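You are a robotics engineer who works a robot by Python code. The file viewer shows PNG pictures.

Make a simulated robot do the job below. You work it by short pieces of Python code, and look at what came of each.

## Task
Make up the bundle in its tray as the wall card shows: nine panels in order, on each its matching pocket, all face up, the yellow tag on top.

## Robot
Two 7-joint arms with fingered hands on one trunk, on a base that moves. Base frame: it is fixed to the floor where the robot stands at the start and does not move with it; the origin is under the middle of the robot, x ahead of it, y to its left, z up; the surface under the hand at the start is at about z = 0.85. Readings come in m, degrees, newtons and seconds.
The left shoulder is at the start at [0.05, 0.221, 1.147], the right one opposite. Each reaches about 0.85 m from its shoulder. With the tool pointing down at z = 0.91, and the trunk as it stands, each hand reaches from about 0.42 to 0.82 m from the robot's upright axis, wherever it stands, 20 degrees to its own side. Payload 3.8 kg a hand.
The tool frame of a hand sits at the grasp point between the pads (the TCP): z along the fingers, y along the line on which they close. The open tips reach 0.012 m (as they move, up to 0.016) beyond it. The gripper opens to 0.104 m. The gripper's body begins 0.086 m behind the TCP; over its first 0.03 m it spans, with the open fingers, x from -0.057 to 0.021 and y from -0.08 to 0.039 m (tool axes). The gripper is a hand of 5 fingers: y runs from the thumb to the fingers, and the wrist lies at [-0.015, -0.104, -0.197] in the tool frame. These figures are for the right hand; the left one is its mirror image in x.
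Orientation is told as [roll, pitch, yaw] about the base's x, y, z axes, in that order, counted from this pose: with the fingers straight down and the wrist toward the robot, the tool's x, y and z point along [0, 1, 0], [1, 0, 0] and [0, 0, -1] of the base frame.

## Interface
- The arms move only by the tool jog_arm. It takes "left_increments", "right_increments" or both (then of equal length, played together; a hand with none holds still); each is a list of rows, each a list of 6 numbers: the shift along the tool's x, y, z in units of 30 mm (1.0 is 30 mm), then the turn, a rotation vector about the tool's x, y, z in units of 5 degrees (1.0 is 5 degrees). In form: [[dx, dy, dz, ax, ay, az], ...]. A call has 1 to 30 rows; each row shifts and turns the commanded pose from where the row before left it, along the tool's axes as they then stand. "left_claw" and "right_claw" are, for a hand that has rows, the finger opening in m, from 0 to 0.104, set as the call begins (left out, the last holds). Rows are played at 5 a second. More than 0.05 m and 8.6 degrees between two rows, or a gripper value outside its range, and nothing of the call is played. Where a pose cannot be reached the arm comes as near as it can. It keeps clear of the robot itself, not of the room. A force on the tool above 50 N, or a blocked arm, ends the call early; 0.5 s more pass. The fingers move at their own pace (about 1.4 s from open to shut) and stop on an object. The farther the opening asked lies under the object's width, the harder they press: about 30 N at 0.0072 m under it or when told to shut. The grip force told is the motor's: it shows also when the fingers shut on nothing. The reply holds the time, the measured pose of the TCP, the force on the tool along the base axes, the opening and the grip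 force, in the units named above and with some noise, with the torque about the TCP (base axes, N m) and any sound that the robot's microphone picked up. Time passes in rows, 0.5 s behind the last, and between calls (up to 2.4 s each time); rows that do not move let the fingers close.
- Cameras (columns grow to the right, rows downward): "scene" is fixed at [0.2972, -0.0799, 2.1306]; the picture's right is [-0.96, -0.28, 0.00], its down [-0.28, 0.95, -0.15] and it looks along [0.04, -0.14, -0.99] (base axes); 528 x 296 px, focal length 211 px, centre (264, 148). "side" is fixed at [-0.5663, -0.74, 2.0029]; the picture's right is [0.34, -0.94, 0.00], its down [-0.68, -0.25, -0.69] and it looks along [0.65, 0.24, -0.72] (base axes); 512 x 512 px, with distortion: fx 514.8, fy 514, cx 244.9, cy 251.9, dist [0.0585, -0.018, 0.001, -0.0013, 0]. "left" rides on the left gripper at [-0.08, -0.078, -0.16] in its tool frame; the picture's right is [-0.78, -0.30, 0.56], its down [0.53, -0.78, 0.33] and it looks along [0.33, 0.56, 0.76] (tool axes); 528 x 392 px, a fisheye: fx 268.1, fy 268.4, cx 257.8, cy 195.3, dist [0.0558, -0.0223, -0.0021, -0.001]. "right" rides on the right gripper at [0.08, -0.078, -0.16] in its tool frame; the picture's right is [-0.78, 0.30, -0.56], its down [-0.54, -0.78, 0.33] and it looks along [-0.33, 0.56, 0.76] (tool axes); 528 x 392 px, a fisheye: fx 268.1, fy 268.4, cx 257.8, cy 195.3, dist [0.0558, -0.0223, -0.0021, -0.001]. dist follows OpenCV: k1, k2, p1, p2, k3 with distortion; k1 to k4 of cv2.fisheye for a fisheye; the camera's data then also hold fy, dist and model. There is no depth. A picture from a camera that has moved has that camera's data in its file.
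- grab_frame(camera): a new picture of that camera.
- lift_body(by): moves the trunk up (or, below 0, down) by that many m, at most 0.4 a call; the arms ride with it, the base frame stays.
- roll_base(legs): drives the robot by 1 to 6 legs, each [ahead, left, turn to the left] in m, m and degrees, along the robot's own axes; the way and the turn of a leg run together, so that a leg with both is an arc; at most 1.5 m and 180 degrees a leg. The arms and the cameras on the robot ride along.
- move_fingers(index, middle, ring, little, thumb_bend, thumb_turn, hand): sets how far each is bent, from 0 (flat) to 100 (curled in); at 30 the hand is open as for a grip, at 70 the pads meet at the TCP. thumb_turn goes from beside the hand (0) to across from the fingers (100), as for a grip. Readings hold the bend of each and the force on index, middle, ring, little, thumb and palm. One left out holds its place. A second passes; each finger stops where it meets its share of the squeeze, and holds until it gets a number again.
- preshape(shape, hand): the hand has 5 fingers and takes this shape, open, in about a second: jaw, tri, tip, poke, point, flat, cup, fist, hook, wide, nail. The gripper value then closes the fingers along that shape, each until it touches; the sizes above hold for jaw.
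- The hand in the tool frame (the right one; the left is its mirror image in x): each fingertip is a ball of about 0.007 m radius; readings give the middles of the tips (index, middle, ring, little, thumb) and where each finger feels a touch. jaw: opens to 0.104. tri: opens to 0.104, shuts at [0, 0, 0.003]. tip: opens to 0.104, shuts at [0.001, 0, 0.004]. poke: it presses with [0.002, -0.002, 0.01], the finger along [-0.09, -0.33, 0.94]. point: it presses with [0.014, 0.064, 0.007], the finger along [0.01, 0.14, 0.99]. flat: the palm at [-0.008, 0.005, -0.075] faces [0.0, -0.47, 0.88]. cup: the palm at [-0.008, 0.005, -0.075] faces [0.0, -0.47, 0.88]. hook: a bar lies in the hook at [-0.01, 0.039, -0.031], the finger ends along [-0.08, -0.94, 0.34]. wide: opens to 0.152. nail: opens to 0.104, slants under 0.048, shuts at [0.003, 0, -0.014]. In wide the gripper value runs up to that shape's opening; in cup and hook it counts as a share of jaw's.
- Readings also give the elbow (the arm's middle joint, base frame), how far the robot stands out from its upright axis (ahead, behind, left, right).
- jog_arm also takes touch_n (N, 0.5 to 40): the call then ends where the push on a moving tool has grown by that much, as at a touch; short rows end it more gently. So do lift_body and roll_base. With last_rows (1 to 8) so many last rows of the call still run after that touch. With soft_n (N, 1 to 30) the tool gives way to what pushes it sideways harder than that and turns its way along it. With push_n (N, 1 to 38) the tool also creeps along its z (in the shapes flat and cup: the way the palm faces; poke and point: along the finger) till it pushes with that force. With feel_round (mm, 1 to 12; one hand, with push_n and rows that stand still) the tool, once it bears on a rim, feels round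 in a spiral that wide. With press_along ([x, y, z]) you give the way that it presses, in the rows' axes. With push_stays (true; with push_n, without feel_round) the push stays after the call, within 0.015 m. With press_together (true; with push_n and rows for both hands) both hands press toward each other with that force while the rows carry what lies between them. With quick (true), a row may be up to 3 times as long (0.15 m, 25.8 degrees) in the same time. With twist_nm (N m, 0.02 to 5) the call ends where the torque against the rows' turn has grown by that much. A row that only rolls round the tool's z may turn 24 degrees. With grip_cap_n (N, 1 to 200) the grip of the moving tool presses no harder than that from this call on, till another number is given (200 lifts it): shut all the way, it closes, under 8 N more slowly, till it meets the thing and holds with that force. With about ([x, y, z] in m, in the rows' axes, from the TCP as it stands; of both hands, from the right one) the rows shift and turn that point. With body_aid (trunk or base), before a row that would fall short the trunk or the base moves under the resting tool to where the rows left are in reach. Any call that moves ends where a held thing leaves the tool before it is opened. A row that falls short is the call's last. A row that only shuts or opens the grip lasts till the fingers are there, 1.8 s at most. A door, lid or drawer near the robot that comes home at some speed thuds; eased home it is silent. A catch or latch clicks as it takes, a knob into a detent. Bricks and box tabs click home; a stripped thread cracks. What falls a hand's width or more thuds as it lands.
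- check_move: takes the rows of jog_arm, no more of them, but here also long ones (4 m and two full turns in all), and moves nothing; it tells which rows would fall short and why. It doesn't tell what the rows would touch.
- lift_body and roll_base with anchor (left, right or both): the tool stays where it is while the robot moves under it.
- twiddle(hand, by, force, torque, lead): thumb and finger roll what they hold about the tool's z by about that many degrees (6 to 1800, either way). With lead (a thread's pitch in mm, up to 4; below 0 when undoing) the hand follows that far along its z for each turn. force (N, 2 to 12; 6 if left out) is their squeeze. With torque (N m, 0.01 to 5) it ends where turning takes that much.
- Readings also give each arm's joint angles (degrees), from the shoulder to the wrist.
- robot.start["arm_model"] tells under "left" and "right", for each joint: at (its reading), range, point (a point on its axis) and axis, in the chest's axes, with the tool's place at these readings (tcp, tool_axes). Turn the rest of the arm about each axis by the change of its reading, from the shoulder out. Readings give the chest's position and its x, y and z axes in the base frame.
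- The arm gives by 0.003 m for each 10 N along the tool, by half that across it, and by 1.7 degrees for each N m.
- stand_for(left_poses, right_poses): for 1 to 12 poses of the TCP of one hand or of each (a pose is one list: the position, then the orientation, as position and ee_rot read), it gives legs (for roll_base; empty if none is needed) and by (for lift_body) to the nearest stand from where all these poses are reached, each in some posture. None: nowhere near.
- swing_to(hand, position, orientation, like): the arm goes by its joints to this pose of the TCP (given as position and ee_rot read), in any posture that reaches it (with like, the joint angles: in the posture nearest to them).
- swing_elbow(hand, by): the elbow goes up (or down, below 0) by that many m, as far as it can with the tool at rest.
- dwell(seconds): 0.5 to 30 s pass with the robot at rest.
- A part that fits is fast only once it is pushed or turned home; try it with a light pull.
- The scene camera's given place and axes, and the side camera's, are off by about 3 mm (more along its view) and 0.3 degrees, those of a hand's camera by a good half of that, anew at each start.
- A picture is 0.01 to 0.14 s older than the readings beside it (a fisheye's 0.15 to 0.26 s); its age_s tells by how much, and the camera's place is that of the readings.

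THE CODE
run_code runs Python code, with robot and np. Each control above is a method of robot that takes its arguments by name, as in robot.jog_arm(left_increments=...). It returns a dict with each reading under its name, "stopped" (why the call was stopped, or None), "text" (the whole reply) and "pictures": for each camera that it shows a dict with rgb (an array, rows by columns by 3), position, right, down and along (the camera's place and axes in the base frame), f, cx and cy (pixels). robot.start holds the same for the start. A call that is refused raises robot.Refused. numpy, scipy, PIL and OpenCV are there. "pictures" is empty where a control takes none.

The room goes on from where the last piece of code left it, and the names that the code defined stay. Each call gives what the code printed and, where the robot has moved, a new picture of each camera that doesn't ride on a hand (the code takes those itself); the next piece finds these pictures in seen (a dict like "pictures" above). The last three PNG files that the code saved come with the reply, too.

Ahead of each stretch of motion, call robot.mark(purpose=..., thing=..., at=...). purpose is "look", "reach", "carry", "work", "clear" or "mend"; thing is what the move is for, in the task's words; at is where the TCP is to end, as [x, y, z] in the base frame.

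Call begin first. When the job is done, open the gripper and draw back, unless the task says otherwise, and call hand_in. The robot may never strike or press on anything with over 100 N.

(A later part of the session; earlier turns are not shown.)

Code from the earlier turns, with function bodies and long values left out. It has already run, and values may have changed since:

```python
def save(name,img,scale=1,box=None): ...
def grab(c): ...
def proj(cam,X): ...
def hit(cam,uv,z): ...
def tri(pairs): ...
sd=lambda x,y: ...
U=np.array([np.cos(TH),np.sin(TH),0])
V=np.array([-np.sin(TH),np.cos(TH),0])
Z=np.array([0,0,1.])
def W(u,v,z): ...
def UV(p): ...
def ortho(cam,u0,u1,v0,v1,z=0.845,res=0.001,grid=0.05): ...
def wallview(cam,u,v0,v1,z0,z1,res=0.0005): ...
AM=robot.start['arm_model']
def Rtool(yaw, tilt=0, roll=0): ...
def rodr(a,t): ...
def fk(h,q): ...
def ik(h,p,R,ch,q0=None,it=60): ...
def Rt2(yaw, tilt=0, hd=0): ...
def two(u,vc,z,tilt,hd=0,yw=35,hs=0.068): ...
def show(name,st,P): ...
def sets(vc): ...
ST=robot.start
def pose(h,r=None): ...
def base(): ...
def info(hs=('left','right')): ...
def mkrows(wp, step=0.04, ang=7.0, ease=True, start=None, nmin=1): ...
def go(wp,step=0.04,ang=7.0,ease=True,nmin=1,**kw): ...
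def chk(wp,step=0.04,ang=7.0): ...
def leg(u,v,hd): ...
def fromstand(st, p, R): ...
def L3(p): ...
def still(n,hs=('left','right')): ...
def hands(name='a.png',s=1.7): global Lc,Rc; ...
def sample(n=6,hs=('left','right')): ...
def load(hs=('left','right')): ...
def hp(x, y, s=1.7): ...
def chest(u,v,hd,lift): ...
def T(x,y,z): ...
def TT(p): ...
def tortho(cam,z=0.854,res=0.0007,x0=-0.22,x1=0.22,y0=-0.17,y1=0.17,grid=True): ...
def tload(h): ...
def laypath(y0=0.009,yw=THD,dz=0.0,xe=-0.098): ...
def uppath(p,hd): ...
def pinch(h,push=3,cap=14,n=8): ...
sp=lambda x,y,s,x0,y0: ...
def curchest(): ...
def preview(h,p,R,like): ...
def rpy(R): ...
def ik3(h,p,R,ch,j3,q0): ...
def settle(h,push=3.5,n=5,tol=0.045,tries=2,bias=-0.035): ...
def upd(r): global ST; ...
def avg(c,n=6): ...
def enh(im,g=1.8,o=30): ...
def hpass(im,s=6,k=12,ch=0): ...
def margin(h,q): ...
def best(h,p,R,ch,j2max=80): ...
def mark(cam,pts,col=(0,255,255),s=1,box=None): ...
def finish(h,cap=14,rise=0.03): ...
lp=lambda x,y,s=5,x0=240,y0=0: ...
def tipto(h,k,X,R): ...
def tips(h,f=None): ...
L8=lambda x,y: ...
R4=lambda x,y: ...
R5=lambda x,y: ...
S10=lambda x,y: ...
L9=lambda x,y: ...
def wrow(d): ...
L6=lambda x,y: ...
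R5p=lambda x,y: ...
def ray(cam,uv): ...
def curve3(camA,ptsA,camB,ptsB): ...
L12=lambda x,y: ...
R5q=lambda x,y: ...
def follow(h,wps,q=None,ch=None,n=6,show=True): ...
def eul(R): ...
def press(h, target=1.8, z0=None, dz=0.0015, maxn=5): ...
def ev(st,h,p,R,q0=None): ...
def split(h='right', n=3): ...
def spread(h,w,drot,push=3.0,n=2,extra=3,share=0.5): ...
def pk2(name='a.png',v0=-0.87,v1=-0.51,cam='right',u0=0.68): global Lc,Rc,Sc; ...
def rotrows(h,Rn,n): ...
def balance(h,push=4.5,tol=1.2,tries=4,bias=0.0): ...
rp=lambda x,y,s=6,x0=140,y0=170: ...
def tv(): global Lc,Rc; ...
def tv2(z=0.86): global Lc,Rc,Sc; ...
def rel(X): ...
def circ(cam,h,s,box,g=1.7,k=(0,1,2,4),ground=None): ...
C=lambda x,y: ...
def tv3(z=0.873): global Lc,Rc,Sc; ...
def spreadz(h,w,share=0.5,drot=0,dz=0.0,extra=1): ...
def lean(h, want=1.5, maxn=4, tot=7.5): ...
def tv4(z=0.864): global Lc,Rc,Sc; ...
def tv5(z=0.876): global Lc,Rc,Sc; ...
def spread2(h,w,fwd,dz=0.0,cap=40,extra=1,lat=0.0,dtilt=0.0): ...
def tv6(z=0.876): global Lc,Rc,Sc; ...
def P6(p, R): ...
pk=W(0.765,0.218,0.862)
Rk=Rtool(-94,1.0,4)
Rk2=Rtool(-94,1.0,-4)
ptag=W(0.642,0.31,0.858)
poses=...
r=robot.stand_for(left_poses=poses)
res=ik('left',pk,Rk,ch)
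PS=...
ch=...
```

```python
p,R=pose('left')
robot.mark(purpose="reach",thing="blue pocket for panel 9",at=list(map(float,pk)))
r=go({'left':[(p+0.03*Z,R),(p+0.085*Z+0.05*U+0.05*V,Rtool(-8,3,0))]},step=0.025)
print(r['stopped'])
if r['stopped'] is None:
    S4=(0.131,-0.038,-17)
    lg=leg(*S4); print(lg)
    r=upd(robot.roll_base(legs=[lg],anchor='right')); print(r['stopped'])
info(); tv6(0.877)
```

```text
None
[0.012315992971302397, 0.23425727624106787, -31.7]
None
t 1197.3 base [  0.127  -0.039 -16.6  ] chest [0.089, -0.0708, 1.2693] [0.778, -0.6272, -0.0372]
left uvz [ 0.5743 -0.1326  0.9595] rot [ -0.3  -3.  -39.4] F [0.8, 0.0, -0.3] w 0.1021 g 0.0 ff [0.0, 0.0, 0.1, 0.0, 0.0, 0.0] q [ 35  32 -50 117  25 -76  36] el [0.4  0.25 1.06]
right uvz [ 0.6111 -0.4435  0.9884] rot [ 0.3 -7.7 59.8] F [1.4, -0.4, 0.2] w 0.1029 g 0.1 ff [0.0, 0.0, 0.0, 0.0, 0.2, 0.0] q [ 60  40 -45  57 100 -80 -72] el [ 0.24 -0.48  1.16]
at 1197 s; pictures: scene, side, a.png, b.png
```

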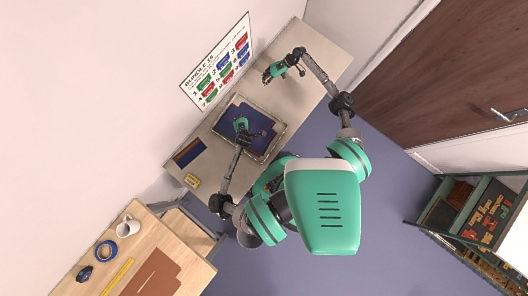

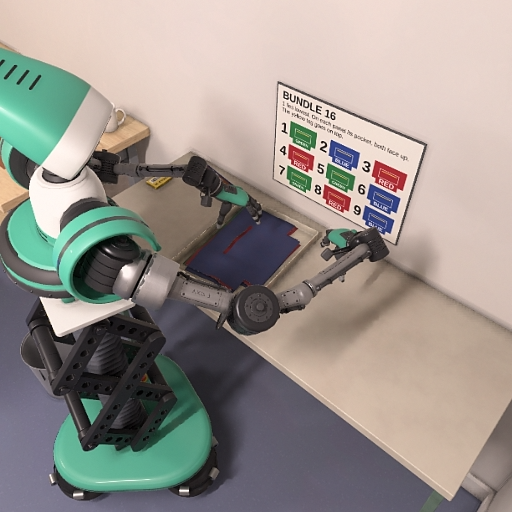

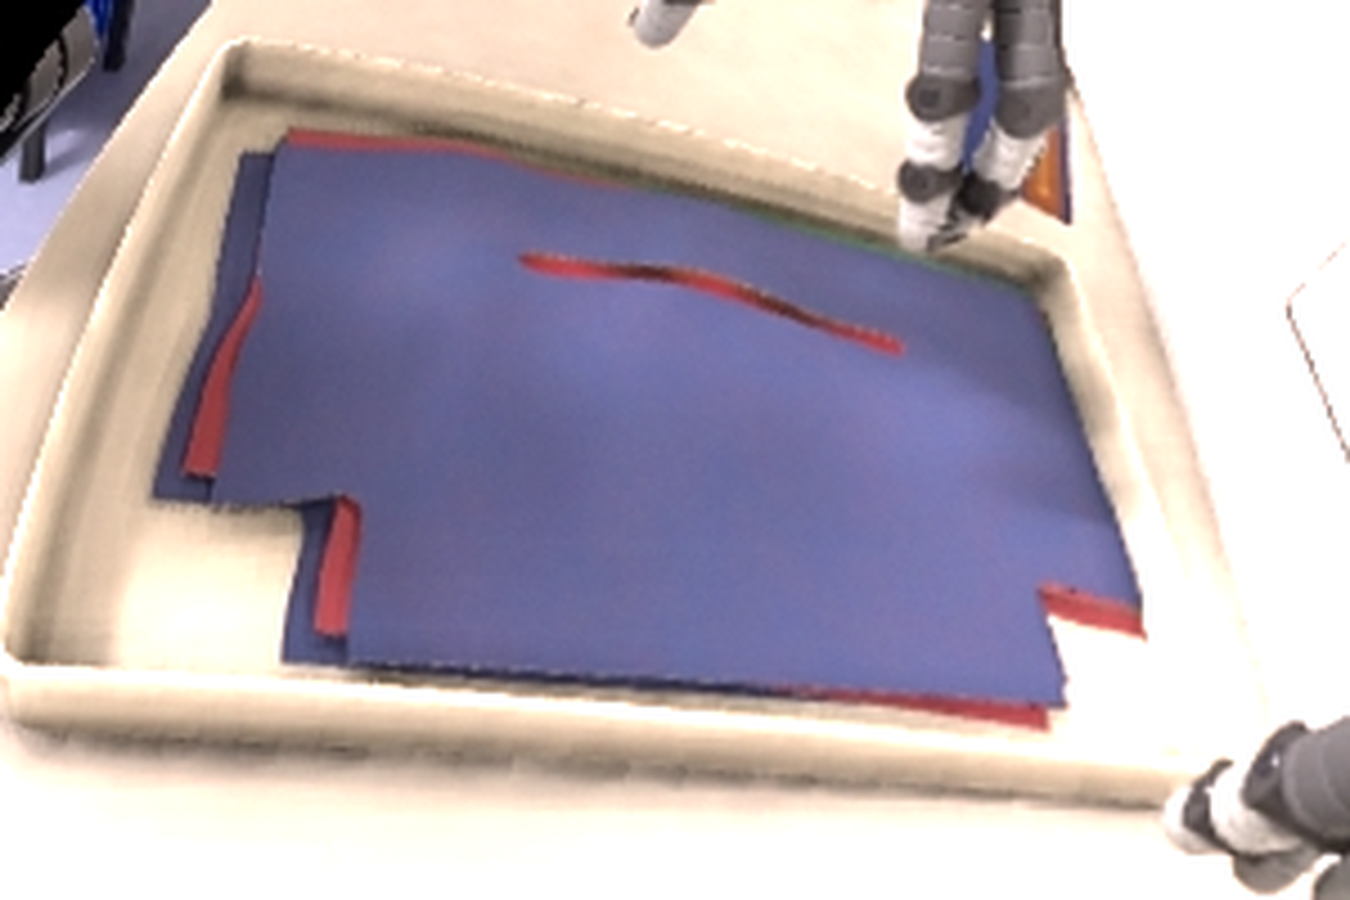

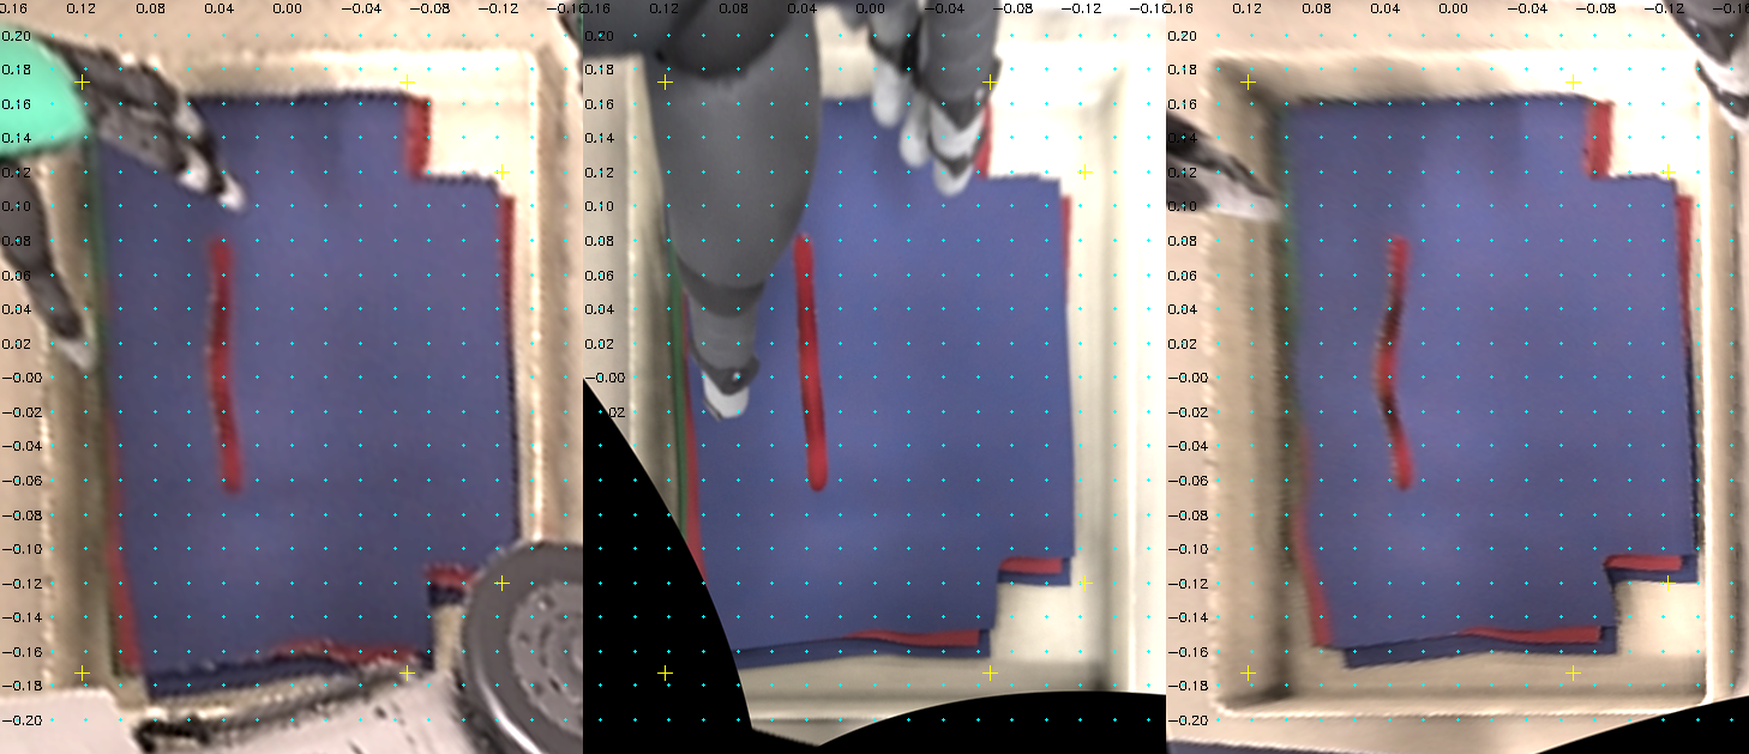

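```python
pk=W(0.766,0.218,0.862); Rk=Rtool(-97,0.4,5)
print('wrist',UV(pk+Rk@np.array([0.015,-0.104,-0.197])).round(3))
wp=[(W(0.66,0.05,0.965),Rtool(-65,2,3)),(pk+0.06*Z-0.015*U-0.01*V,Rtool(-92,0.5,5)),(pk+0.010*Z,Rk)]
c=chk({'left':wp+[(pk,Rk)]})
```

```text
wrist [0.777 0.323 1.059]
every row is in reach
left fingertips at the last pose, as now bent (base frame): [[0.757, -0.137, 0.859], [0.772, -0.145, 0.86], [0.785, -0.154, 0.865], [0.799, -0.158, 0.886], [0.82, -0.036, 0.86]]
at 1197 s; pictures: scene, side
```

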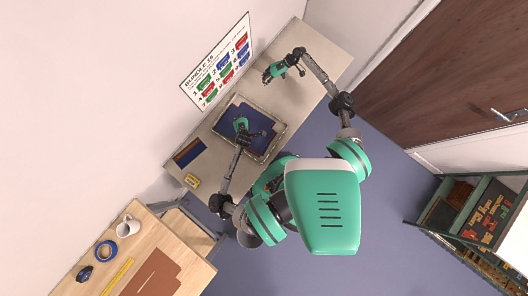

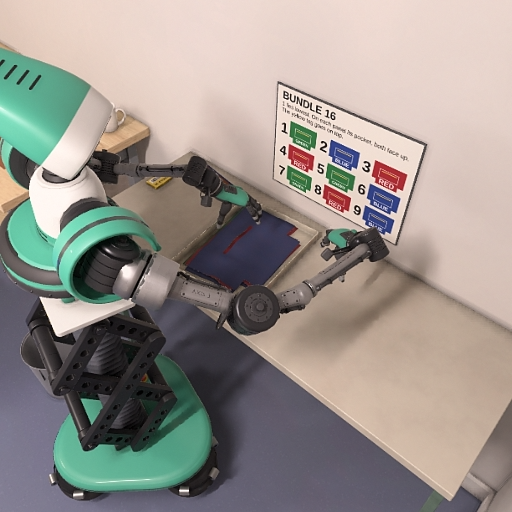

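```python
r=go({'left':wp},step=0.03,ang=6,left_claw=0.088,grip_cap_n=200)
print(r['stopped']); info(('left',)); print([t.round(4) for t in tips('left')])
Lc=avg('left',2); save('a.png',Lc['rgb'],2.2)
save('b.png',ortho(Lc,0.56,0.86,0.04,0.38,z=0.853,res=0.0004,grid=0.02))
```

```text
None
t 1201.2 base [  0.127  -0.039 -16.6  ] chest [0.0895, -0.0704, 1.2693] [0.7781, -0.627, -0.0372]
left uvz [0.7648 0.2179 0.8725] rot [  5.3  -0.6 -97. ] F [0.4, -1.1, -0.1] w 0.0882 g 0.1 ff [0.1, 0.1, 0.0, 0.0, 0.0, 0.1] q [  58   39  -36   26   90  -84 -110] el [0.46 0.27 1.15]
[array([0.7532, 0.1676, 0.868 ]), array([0.7705, 0.1666, 0.87  ]), array([0.7854, 0.1635, 0.8751]), array([0.7992, 0.1612, 0.8926]), array([0.7712, 0.2698, 0.869 ])]
at 1201 s; pictures: scene, side, a.png, b.png
```

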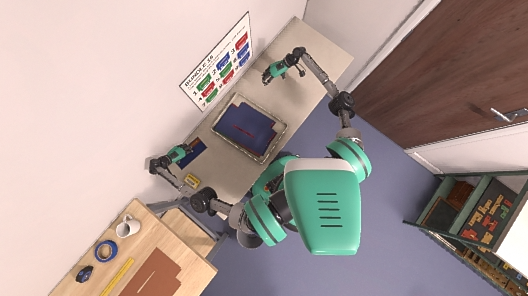

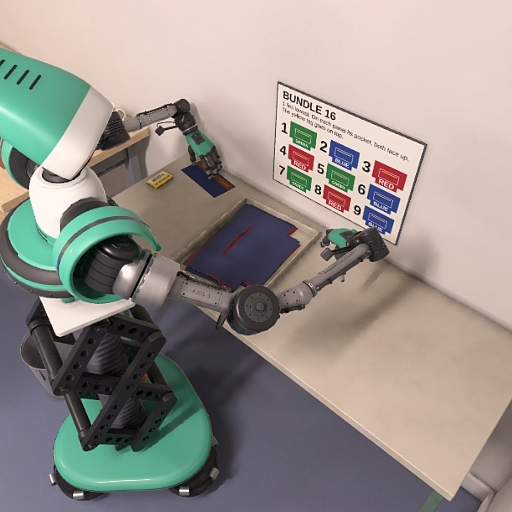

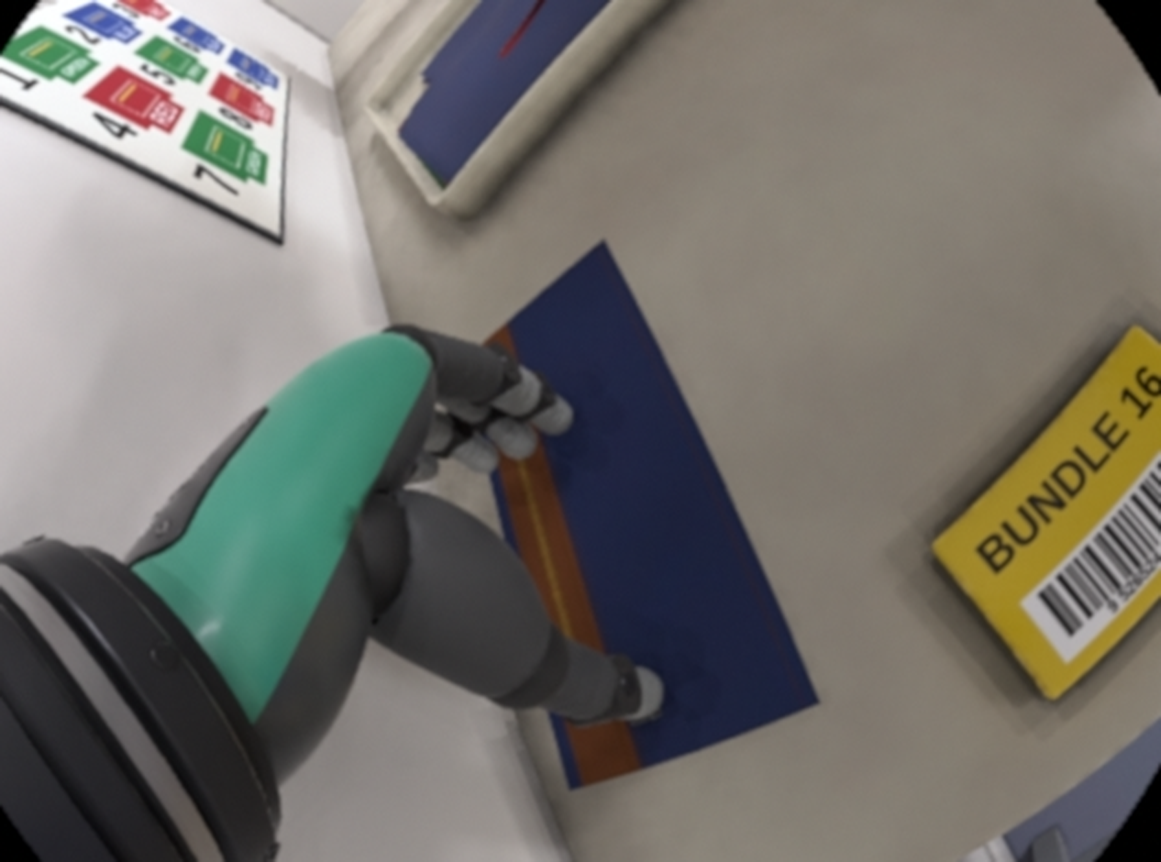

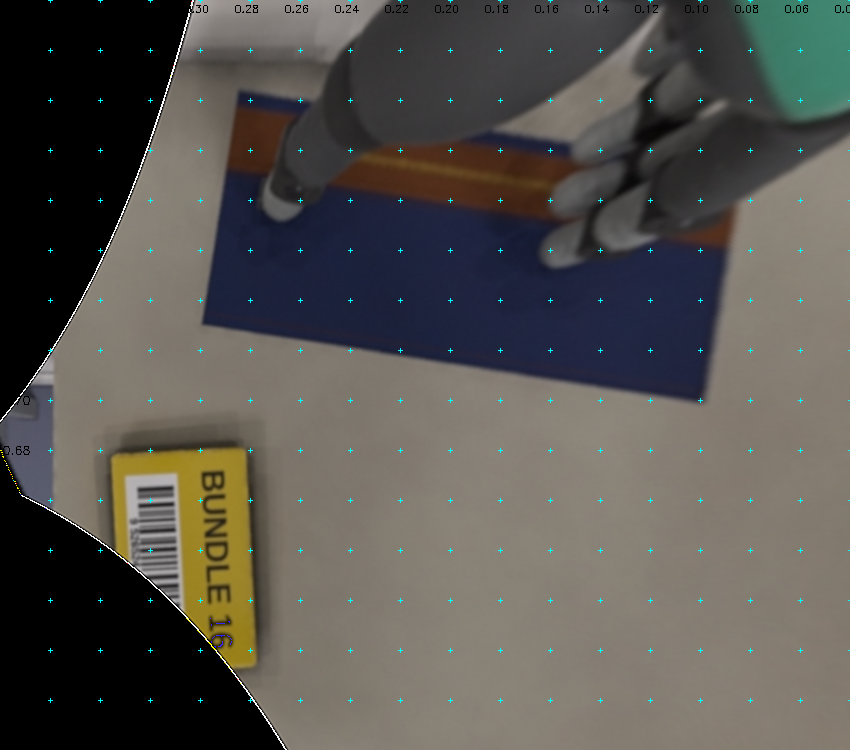

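```python
Ltag=avg('left',4); Stag=avg('side',6); Ctag=avg('scene',6)
save('a.png',Ltag['rgb'],6,(400,130,528,340))
save('b.png',Stag['rgb'],20,(138,162,182,196))
press('left',3.6,z0=0.8612)
split('left'); info(('left',))
```

```text
press z 0.8624 F 2.77 tx 0.078
  F 2.78 tx 0.078 thumb 2.13 fingers 0.65 Fuv [-0.24 -0.87] w 0.0882 tips [[np.float64(0.7713), np.float64(0.167), np.float64(0.8597)], [np.float64(0.7863), np.float64(0.1639), np.float64(0.8649)], [np.float64(0.7721), np.float64(0.2703), np.float64(0.8591)]]
t 1202.5 base [  0.127  -0.039 -16.6  ] chest [0.089, -0.0704, 1.2693] [0.7781, -0.6271, -0.0368]
left uvz [0.7657 0.2184 0.8624] rot [  5.3  -0.4 -97. ] F [-1.1, -0.1, 3.3] w 0.0882 g 0.1 ff [0.0, 0.0, 0.1, 0.1, 0.0, 0.0] q [  60   36  -37   19   89  -83 -114] el [0.47 0.26 1.16]
at 1203 s; pictures: scene, side, a.png, b.png
```

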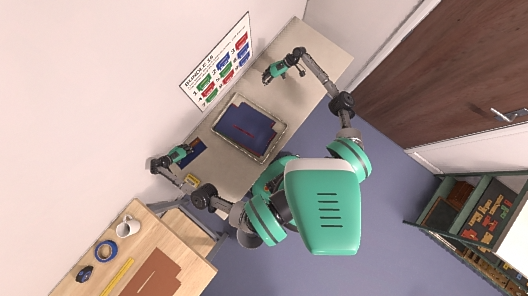

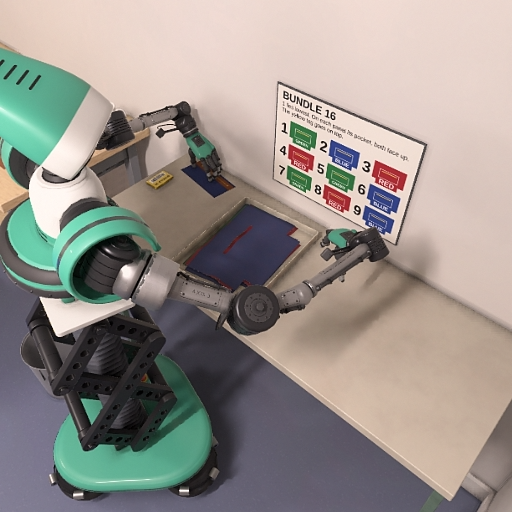

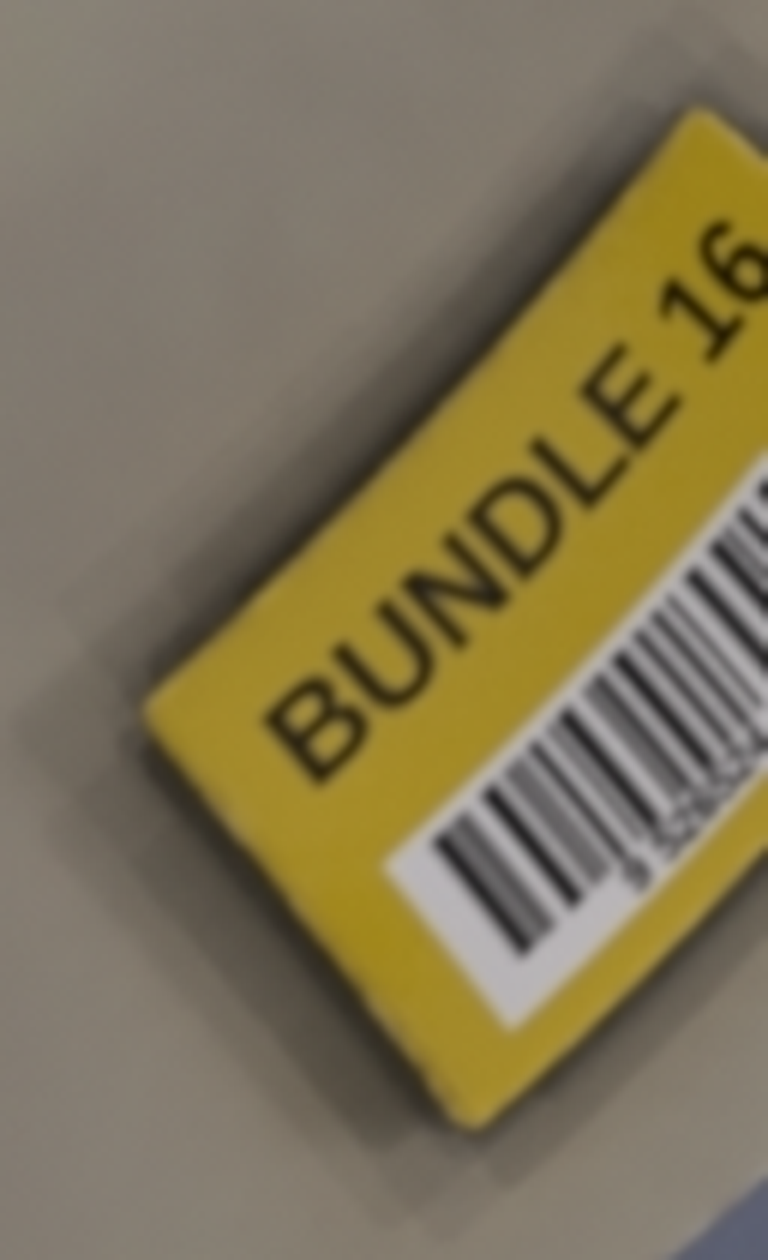

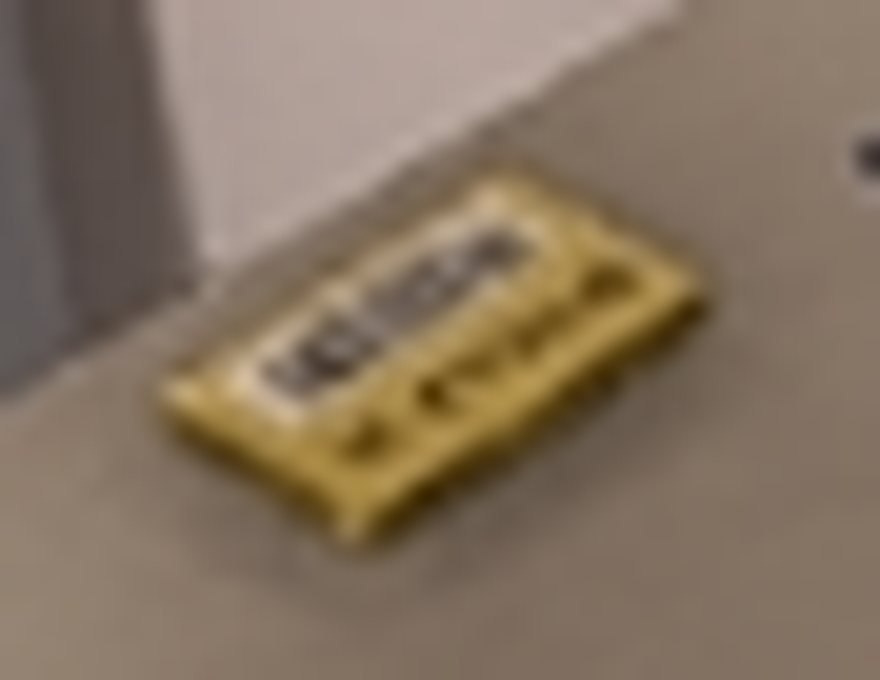

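```python
def px(x,y,s,x0,y0): return np.array([(x+0.5)/s-0.5+x0,(y+0.5)/s-0.5+y0])
for l,s_ in (((140,712),(708,278)),((700,102),(352,512)),((470,1137),(505,168))):
    X=tri([(Ltag,px(*l,6,400,130)),(Stag,px(*s_,20,138,162))]); print(UV(X[0]).round(4),X[1])
r=upd(robot.jog_arm(left_increments=[[0,0,0.0007/0.03,0.06,0,0]]))
th,fi=split('left'); info(('left',))
```

```text
[0.6797 0.2843 0.8606] [array([ 2.3, -0.2]), array([ 0.4, -0.1])]
[0.5945 0.2807 0.8591] [array([ 3.9, -0.3]), array([0.8, 0.1])]
[0.6773 0.3358 0.8597] [array([2.4, 0.2]), array([0.4, 0. ])]
  F 3.20 tx -0.052 thumb 1.06 fingers 2.14 Fuv [0.53 1.08] w 0.0881 tips [[np.float64(0.7711), np.float64(0.1664), np.float64(0.8593)], [np.float64(0.7861), np.float64(0.1633), np.float64(0.8644)], [np.float64(0.7717), np.float64(0.2697), np.float64(0.8595)]]
t 1203.0 base [  0.127  -0.039 -16.6  ] chest [0.0894, -0.0714, 1.2699] [0.7781, -0.627, -0.0368]
left uvz [0.7655 0.2178 0.8624] rot [  5.    0.  -96.9] F [0.9, 0.8, 3.2] w 0.0881 g 0.0 ff [0.0, 0.0, 0.0, 0.0, 0.0, 0.1] q [  60   36  -37   20   89  -83 -113] el [0.47 0.26 1.16]
at 1203 s; pictures: scene, side
```

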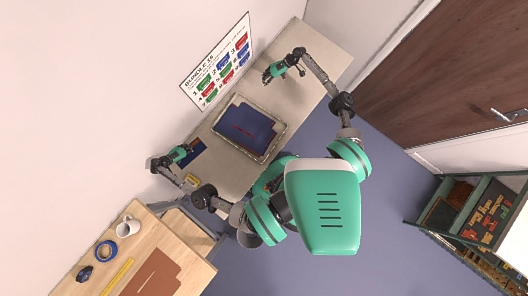

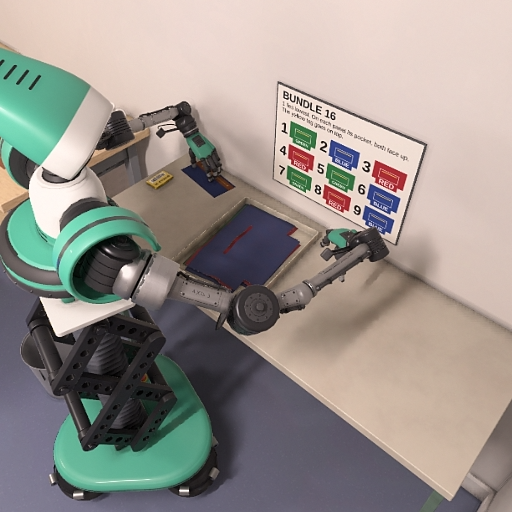

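```python
robot.mark(purpose="work",thing="pinch up blue pocket",at=list(map(float,pose('left')[0])))
r=upd(robot.jog_arm(left_increments=[[0,0,0.0007/0.03,0.02,0,0]]))
th,fi=split('left')
if th>0.5 and fi>2.2:
    r=upd(robot.jog_arm(left_increments=[[0]*6]*2,left_claw=0.058))
    th,fi=split('left')
info(('left',))
Lc=grab('left'); save('a.png',enh(Lc['rgb'],2.0,10),4,(150,80,420,380))
```

```text
F 4.60 tx -0.219 thumb 0.12 fingers 4.48 Fuv [0.11 0.8 ] w 0.0841 tips [[np.float64(0.7711), np.float64(0.1665), np.float64(0.8592)], [np.float64(0.7861), np.float64(0.1634), np.float64(0.8643)], [np.float64(0.7715), np.float64(0.2692), np.float64(0.8597)]]
t 1203.7 base [  0.127  -0.039 -16.6  ] chest [0.089, -0.0713, 1.2699] [0.7782, -0.627, -0.0366]
left uvz [0.7654 0.2179 0.862 ] rot [  5.2  -0.3 -96.9] F [0.4, 0.7, 4.6] w 0.0841 g 0.0 ff [0.0, 0.0, 0.0, 0.0, 0.0, 0.0] q [  61   36  -37   17   89  -84 -114] el [0.47 0.25 1.16]
at 1204 s; pictures: scene, side, a.png
```

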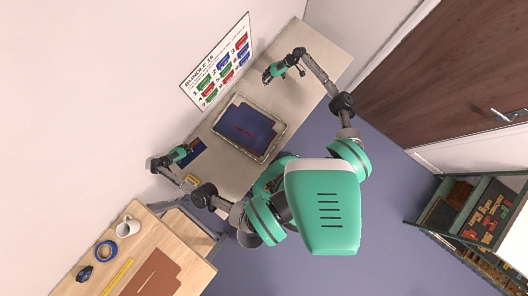

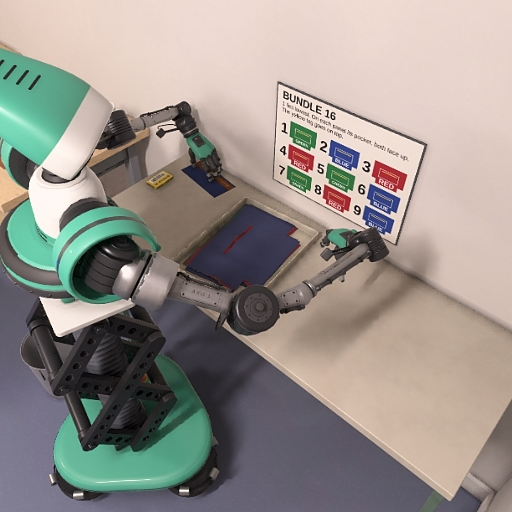

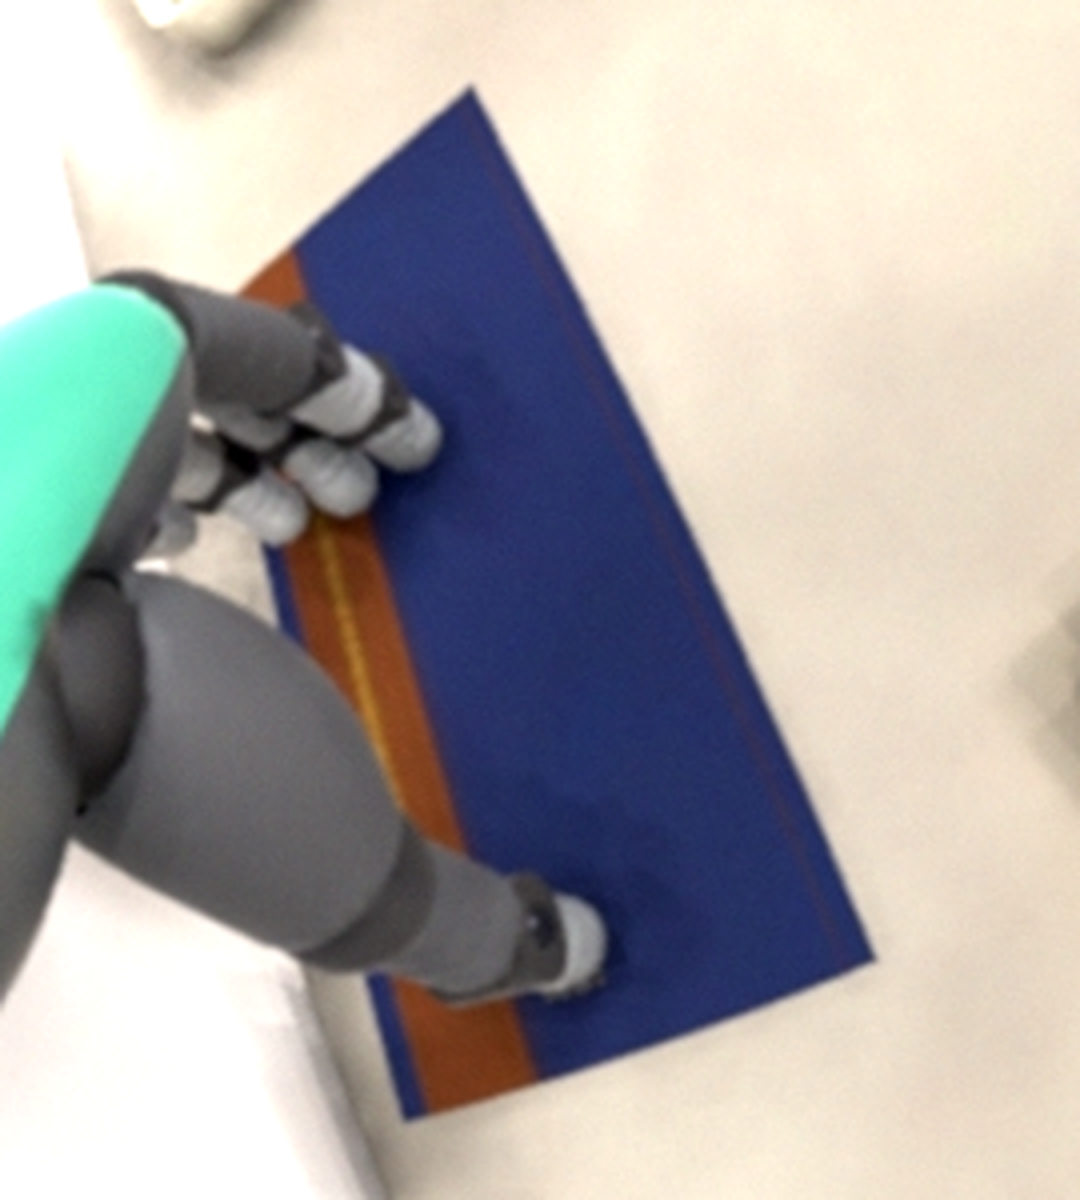

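```python
r=upd(robot.jog_arm(left_increments=[[0,0,0.0001/0.03,-0.025,0,0]]))
th,fi=split('left')
if 0.4<th<2.8 and fi>2.0:
    r=upd(robot.jog_arm(left_increments=[[0]*6]*2,left_claw=0.058))
    th,fi=split('left')
info(('left',))
Lc=grab('left'); save('a.png',enh(Lc['rgb'],2.0,10),4,(150,80,420,380))
```

```text
F 6.60 tx -0.175 thumb 1.55 fingers 5.05 Fuv [0.35 0.47] w 0.0896 tips [[np.float64(0.7694), np.float64(0.1659), np.float64(0.8599)], [np.float64(0.7859), np.float64(0.1631), np.float64(0.8651)], [np.float64(0.7723), np.float64(0.2695), np.float64(0.8595)]]
  F 5.91 tx -0.084 thumb 1.73 fingers 4.18 Fuv [ 0.01 -0.13] w 0.0645 tips [[np.float64(0.7729), np.float64(0.1798), np.float64(0.858)], [np.float64(0.7882), np.float64(0.1776), np.float64(0.8643)], [np.float64(0.771), np.float64(0.2575), np.float64(0.8584)]]
t 1205.0 base [  0.127  -0.039 -16.6  ] chest [0.0892, -0.071, 1.2701] [0.7781, -0.6271, -0.0365]
left uvz [0.766  0.2178 0.8618] rot [  5.1  -0.3 -97. ] F [-0.1, -0.2, 6.1] w 0.0645 g 20.9 ff [0.0, 0.0, 0.2, 0.0, 1.5, 0.0] q [  61   36  -37   17   89  -84 -114] el [0.47 0.25 1.16]
at 1205 s; pictures: scene, side, a.png
```

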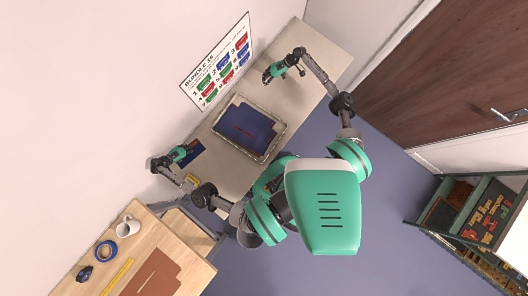

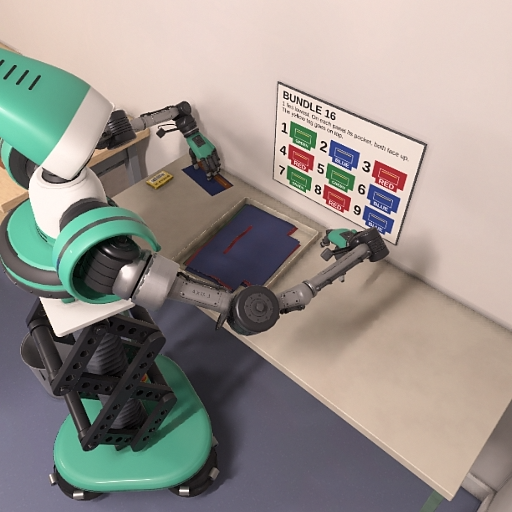

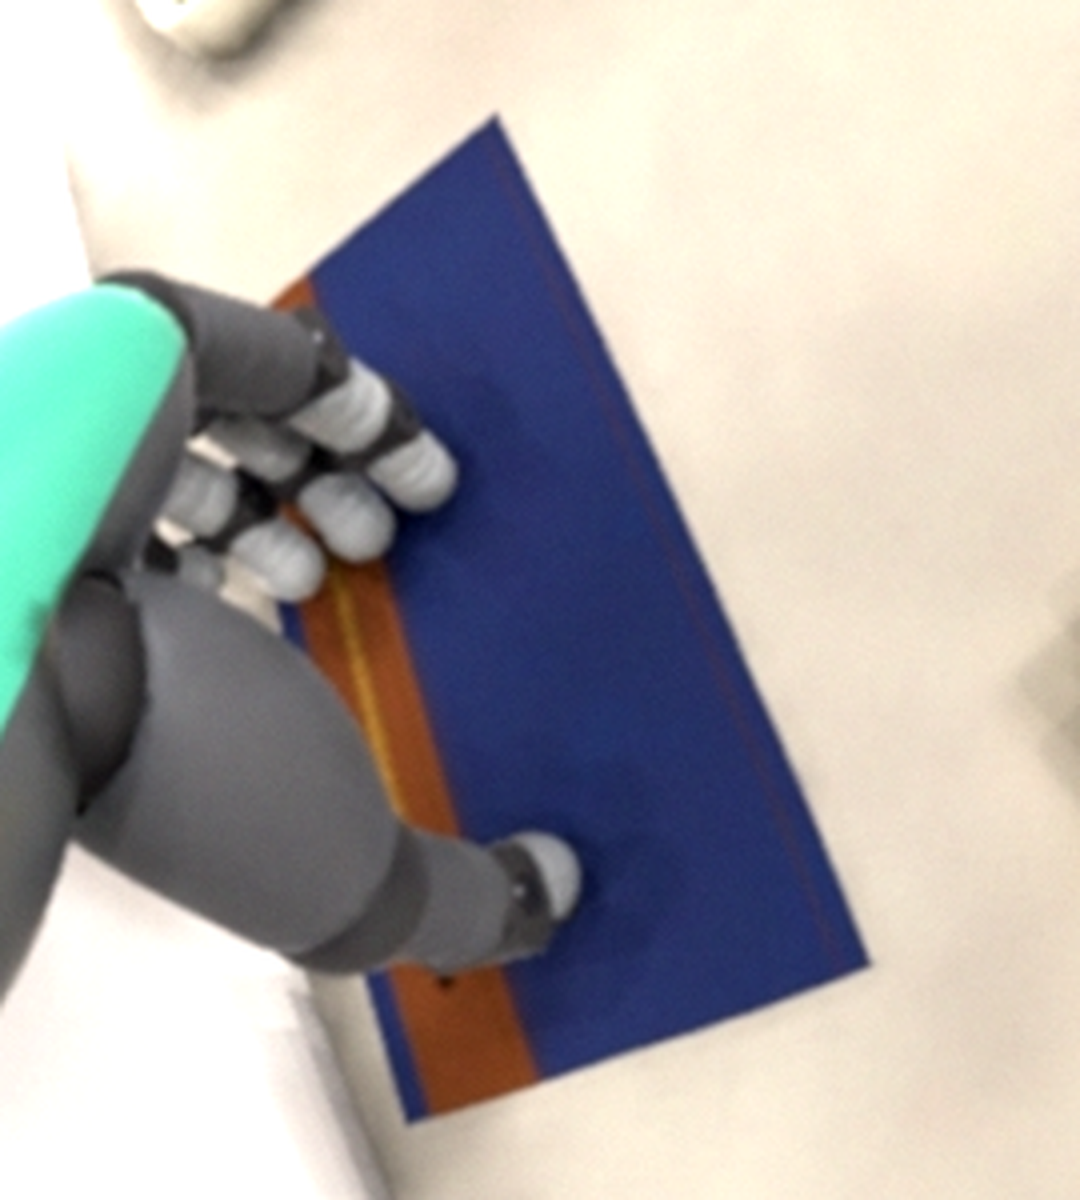

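```python
Lc=grab('left');Lc=grab('left'); save('a.png',enh(Lc['rgb'],2.0,10),4,(150,80,420,380))
```

```text
at 1205 s; pictures: a.png
```

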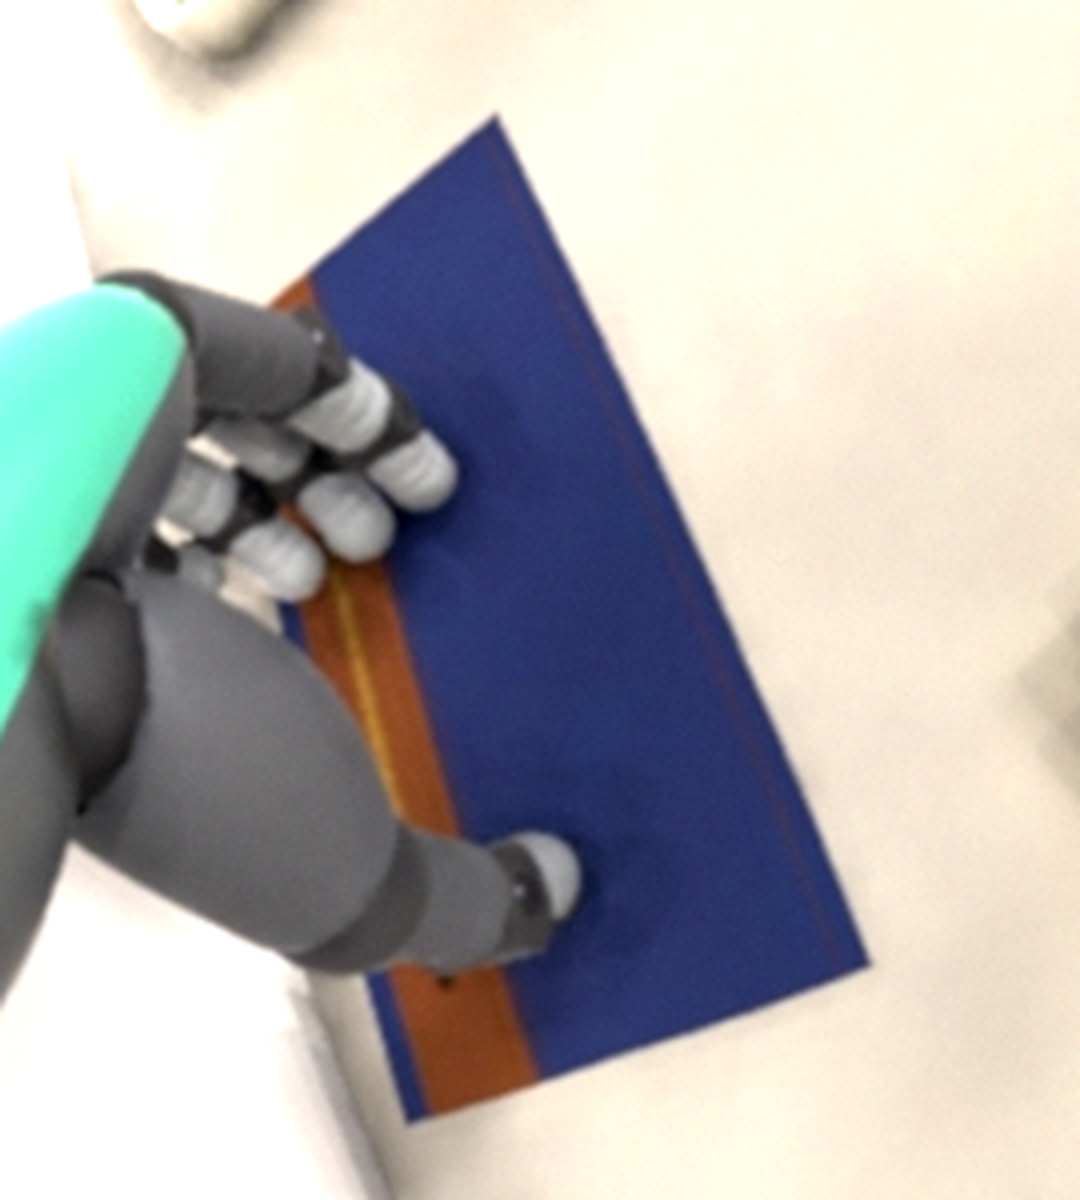

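```python
r=upd(robot.jog_arm(left_increments=[[0,0,0.0006/0.03,-0.05,0,0],[0]*6,[0]*6]))
th,fi=split('left'); info(('left',))
Lc=grab('left'); save('a.png',enh(Lc['rgb'],2.0,10),4,(150,80,420,380))
```

```text
F 5.17 tx 0.015 thumb 3.46 fingers 1.71 Fuv [-0.09 -0.73] w 0.0227 tips [[np.float64(0.7751), np.float64(0.1985), np.float64(0.859)], [np.float64(0.7911), np.float64(0.2002), np.float64(0.8643)], [np.float64(0.7667), np.float64(0.2316), np.float64(0.859)]]
t 1206.1 base [  0.127  -0.039 -16.6  ] chest [0.0892, -0.071, 1.2701] [0.7781, -0.627, -0.0365]
left uvz [0.7661 0.218  0.8614] rot [  5.   -0.3 -97. ] F [-0.1, -0.4, 5.4] w 0.0227 g 1.9 ff [0.0, 0.0, 0.1, 0.0, 0.0, 0.0] q [  62   35  -37   15   89  -84 -115] el [0.48 0.25 1.17]
at 1206 s; pictures: scene, side, a.png
```

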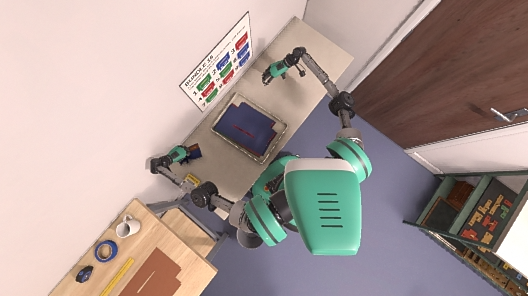

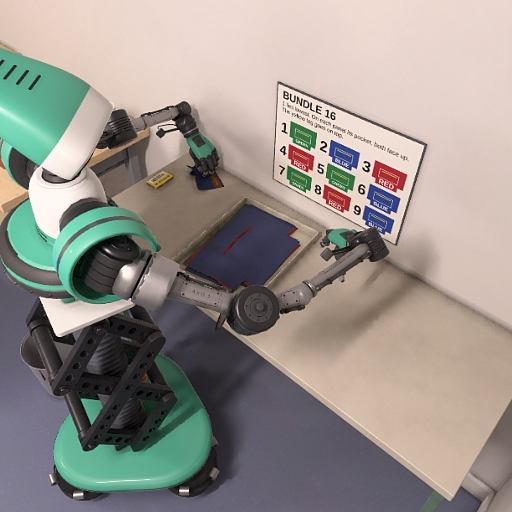

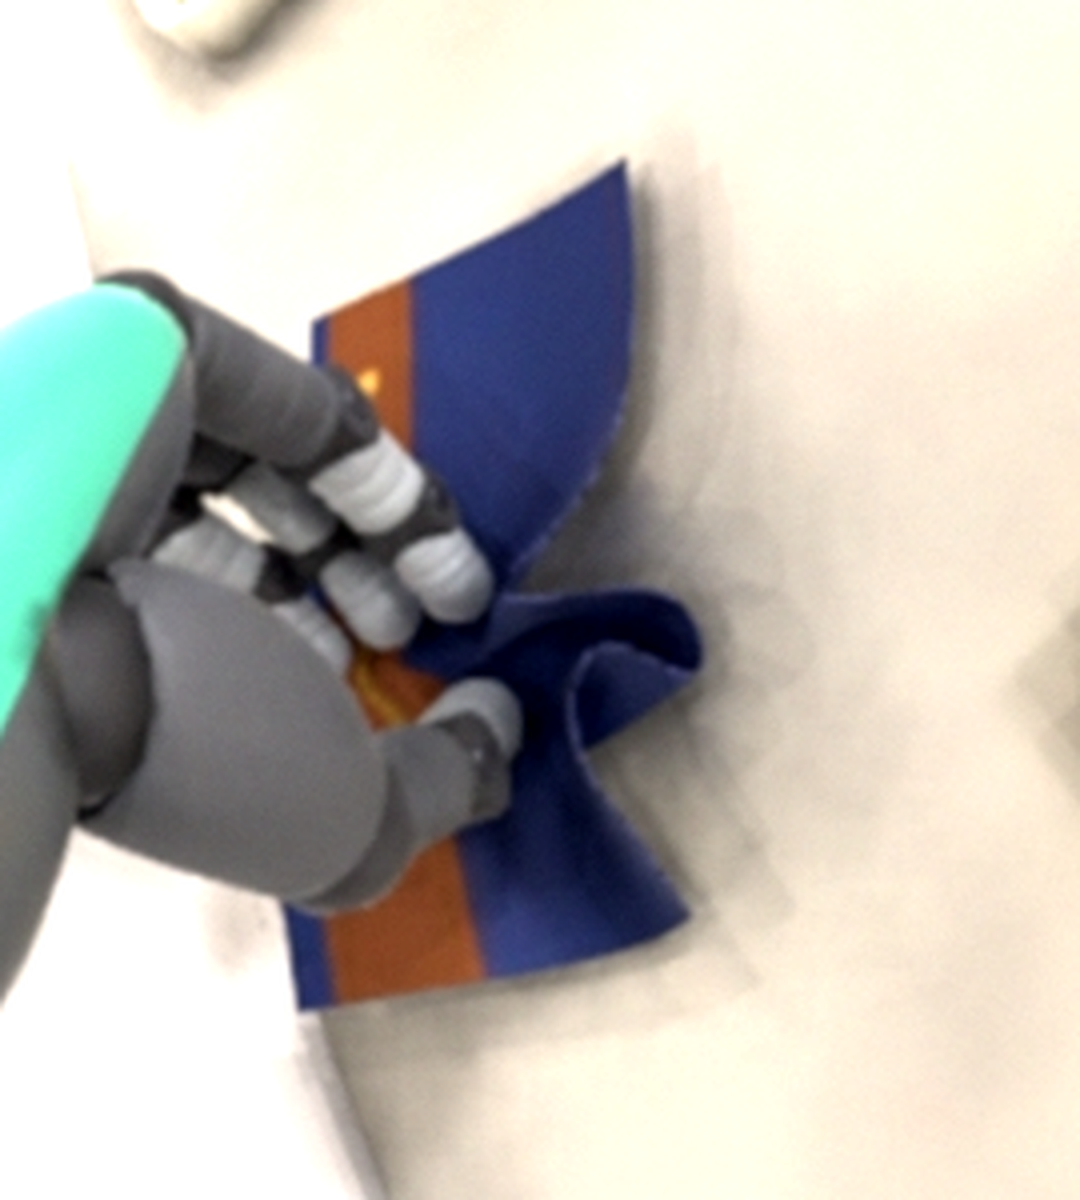

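```python
Lc=grab('left'); save('a.png',enh(Lc['rgb'],2.4,10),4,(150,80,420,380))
Sc=avg('side',3); save('b.png',enh(Sc['rgb'],2.0,10),14,(175,145,245,205))
Rc=avg('right',2); save('c.png',enh(Rc['rgb'],2.0,10),12,(190,0,270,60))
```

```text
at 1206 s; pictures: a.png, b.png, c.png
```

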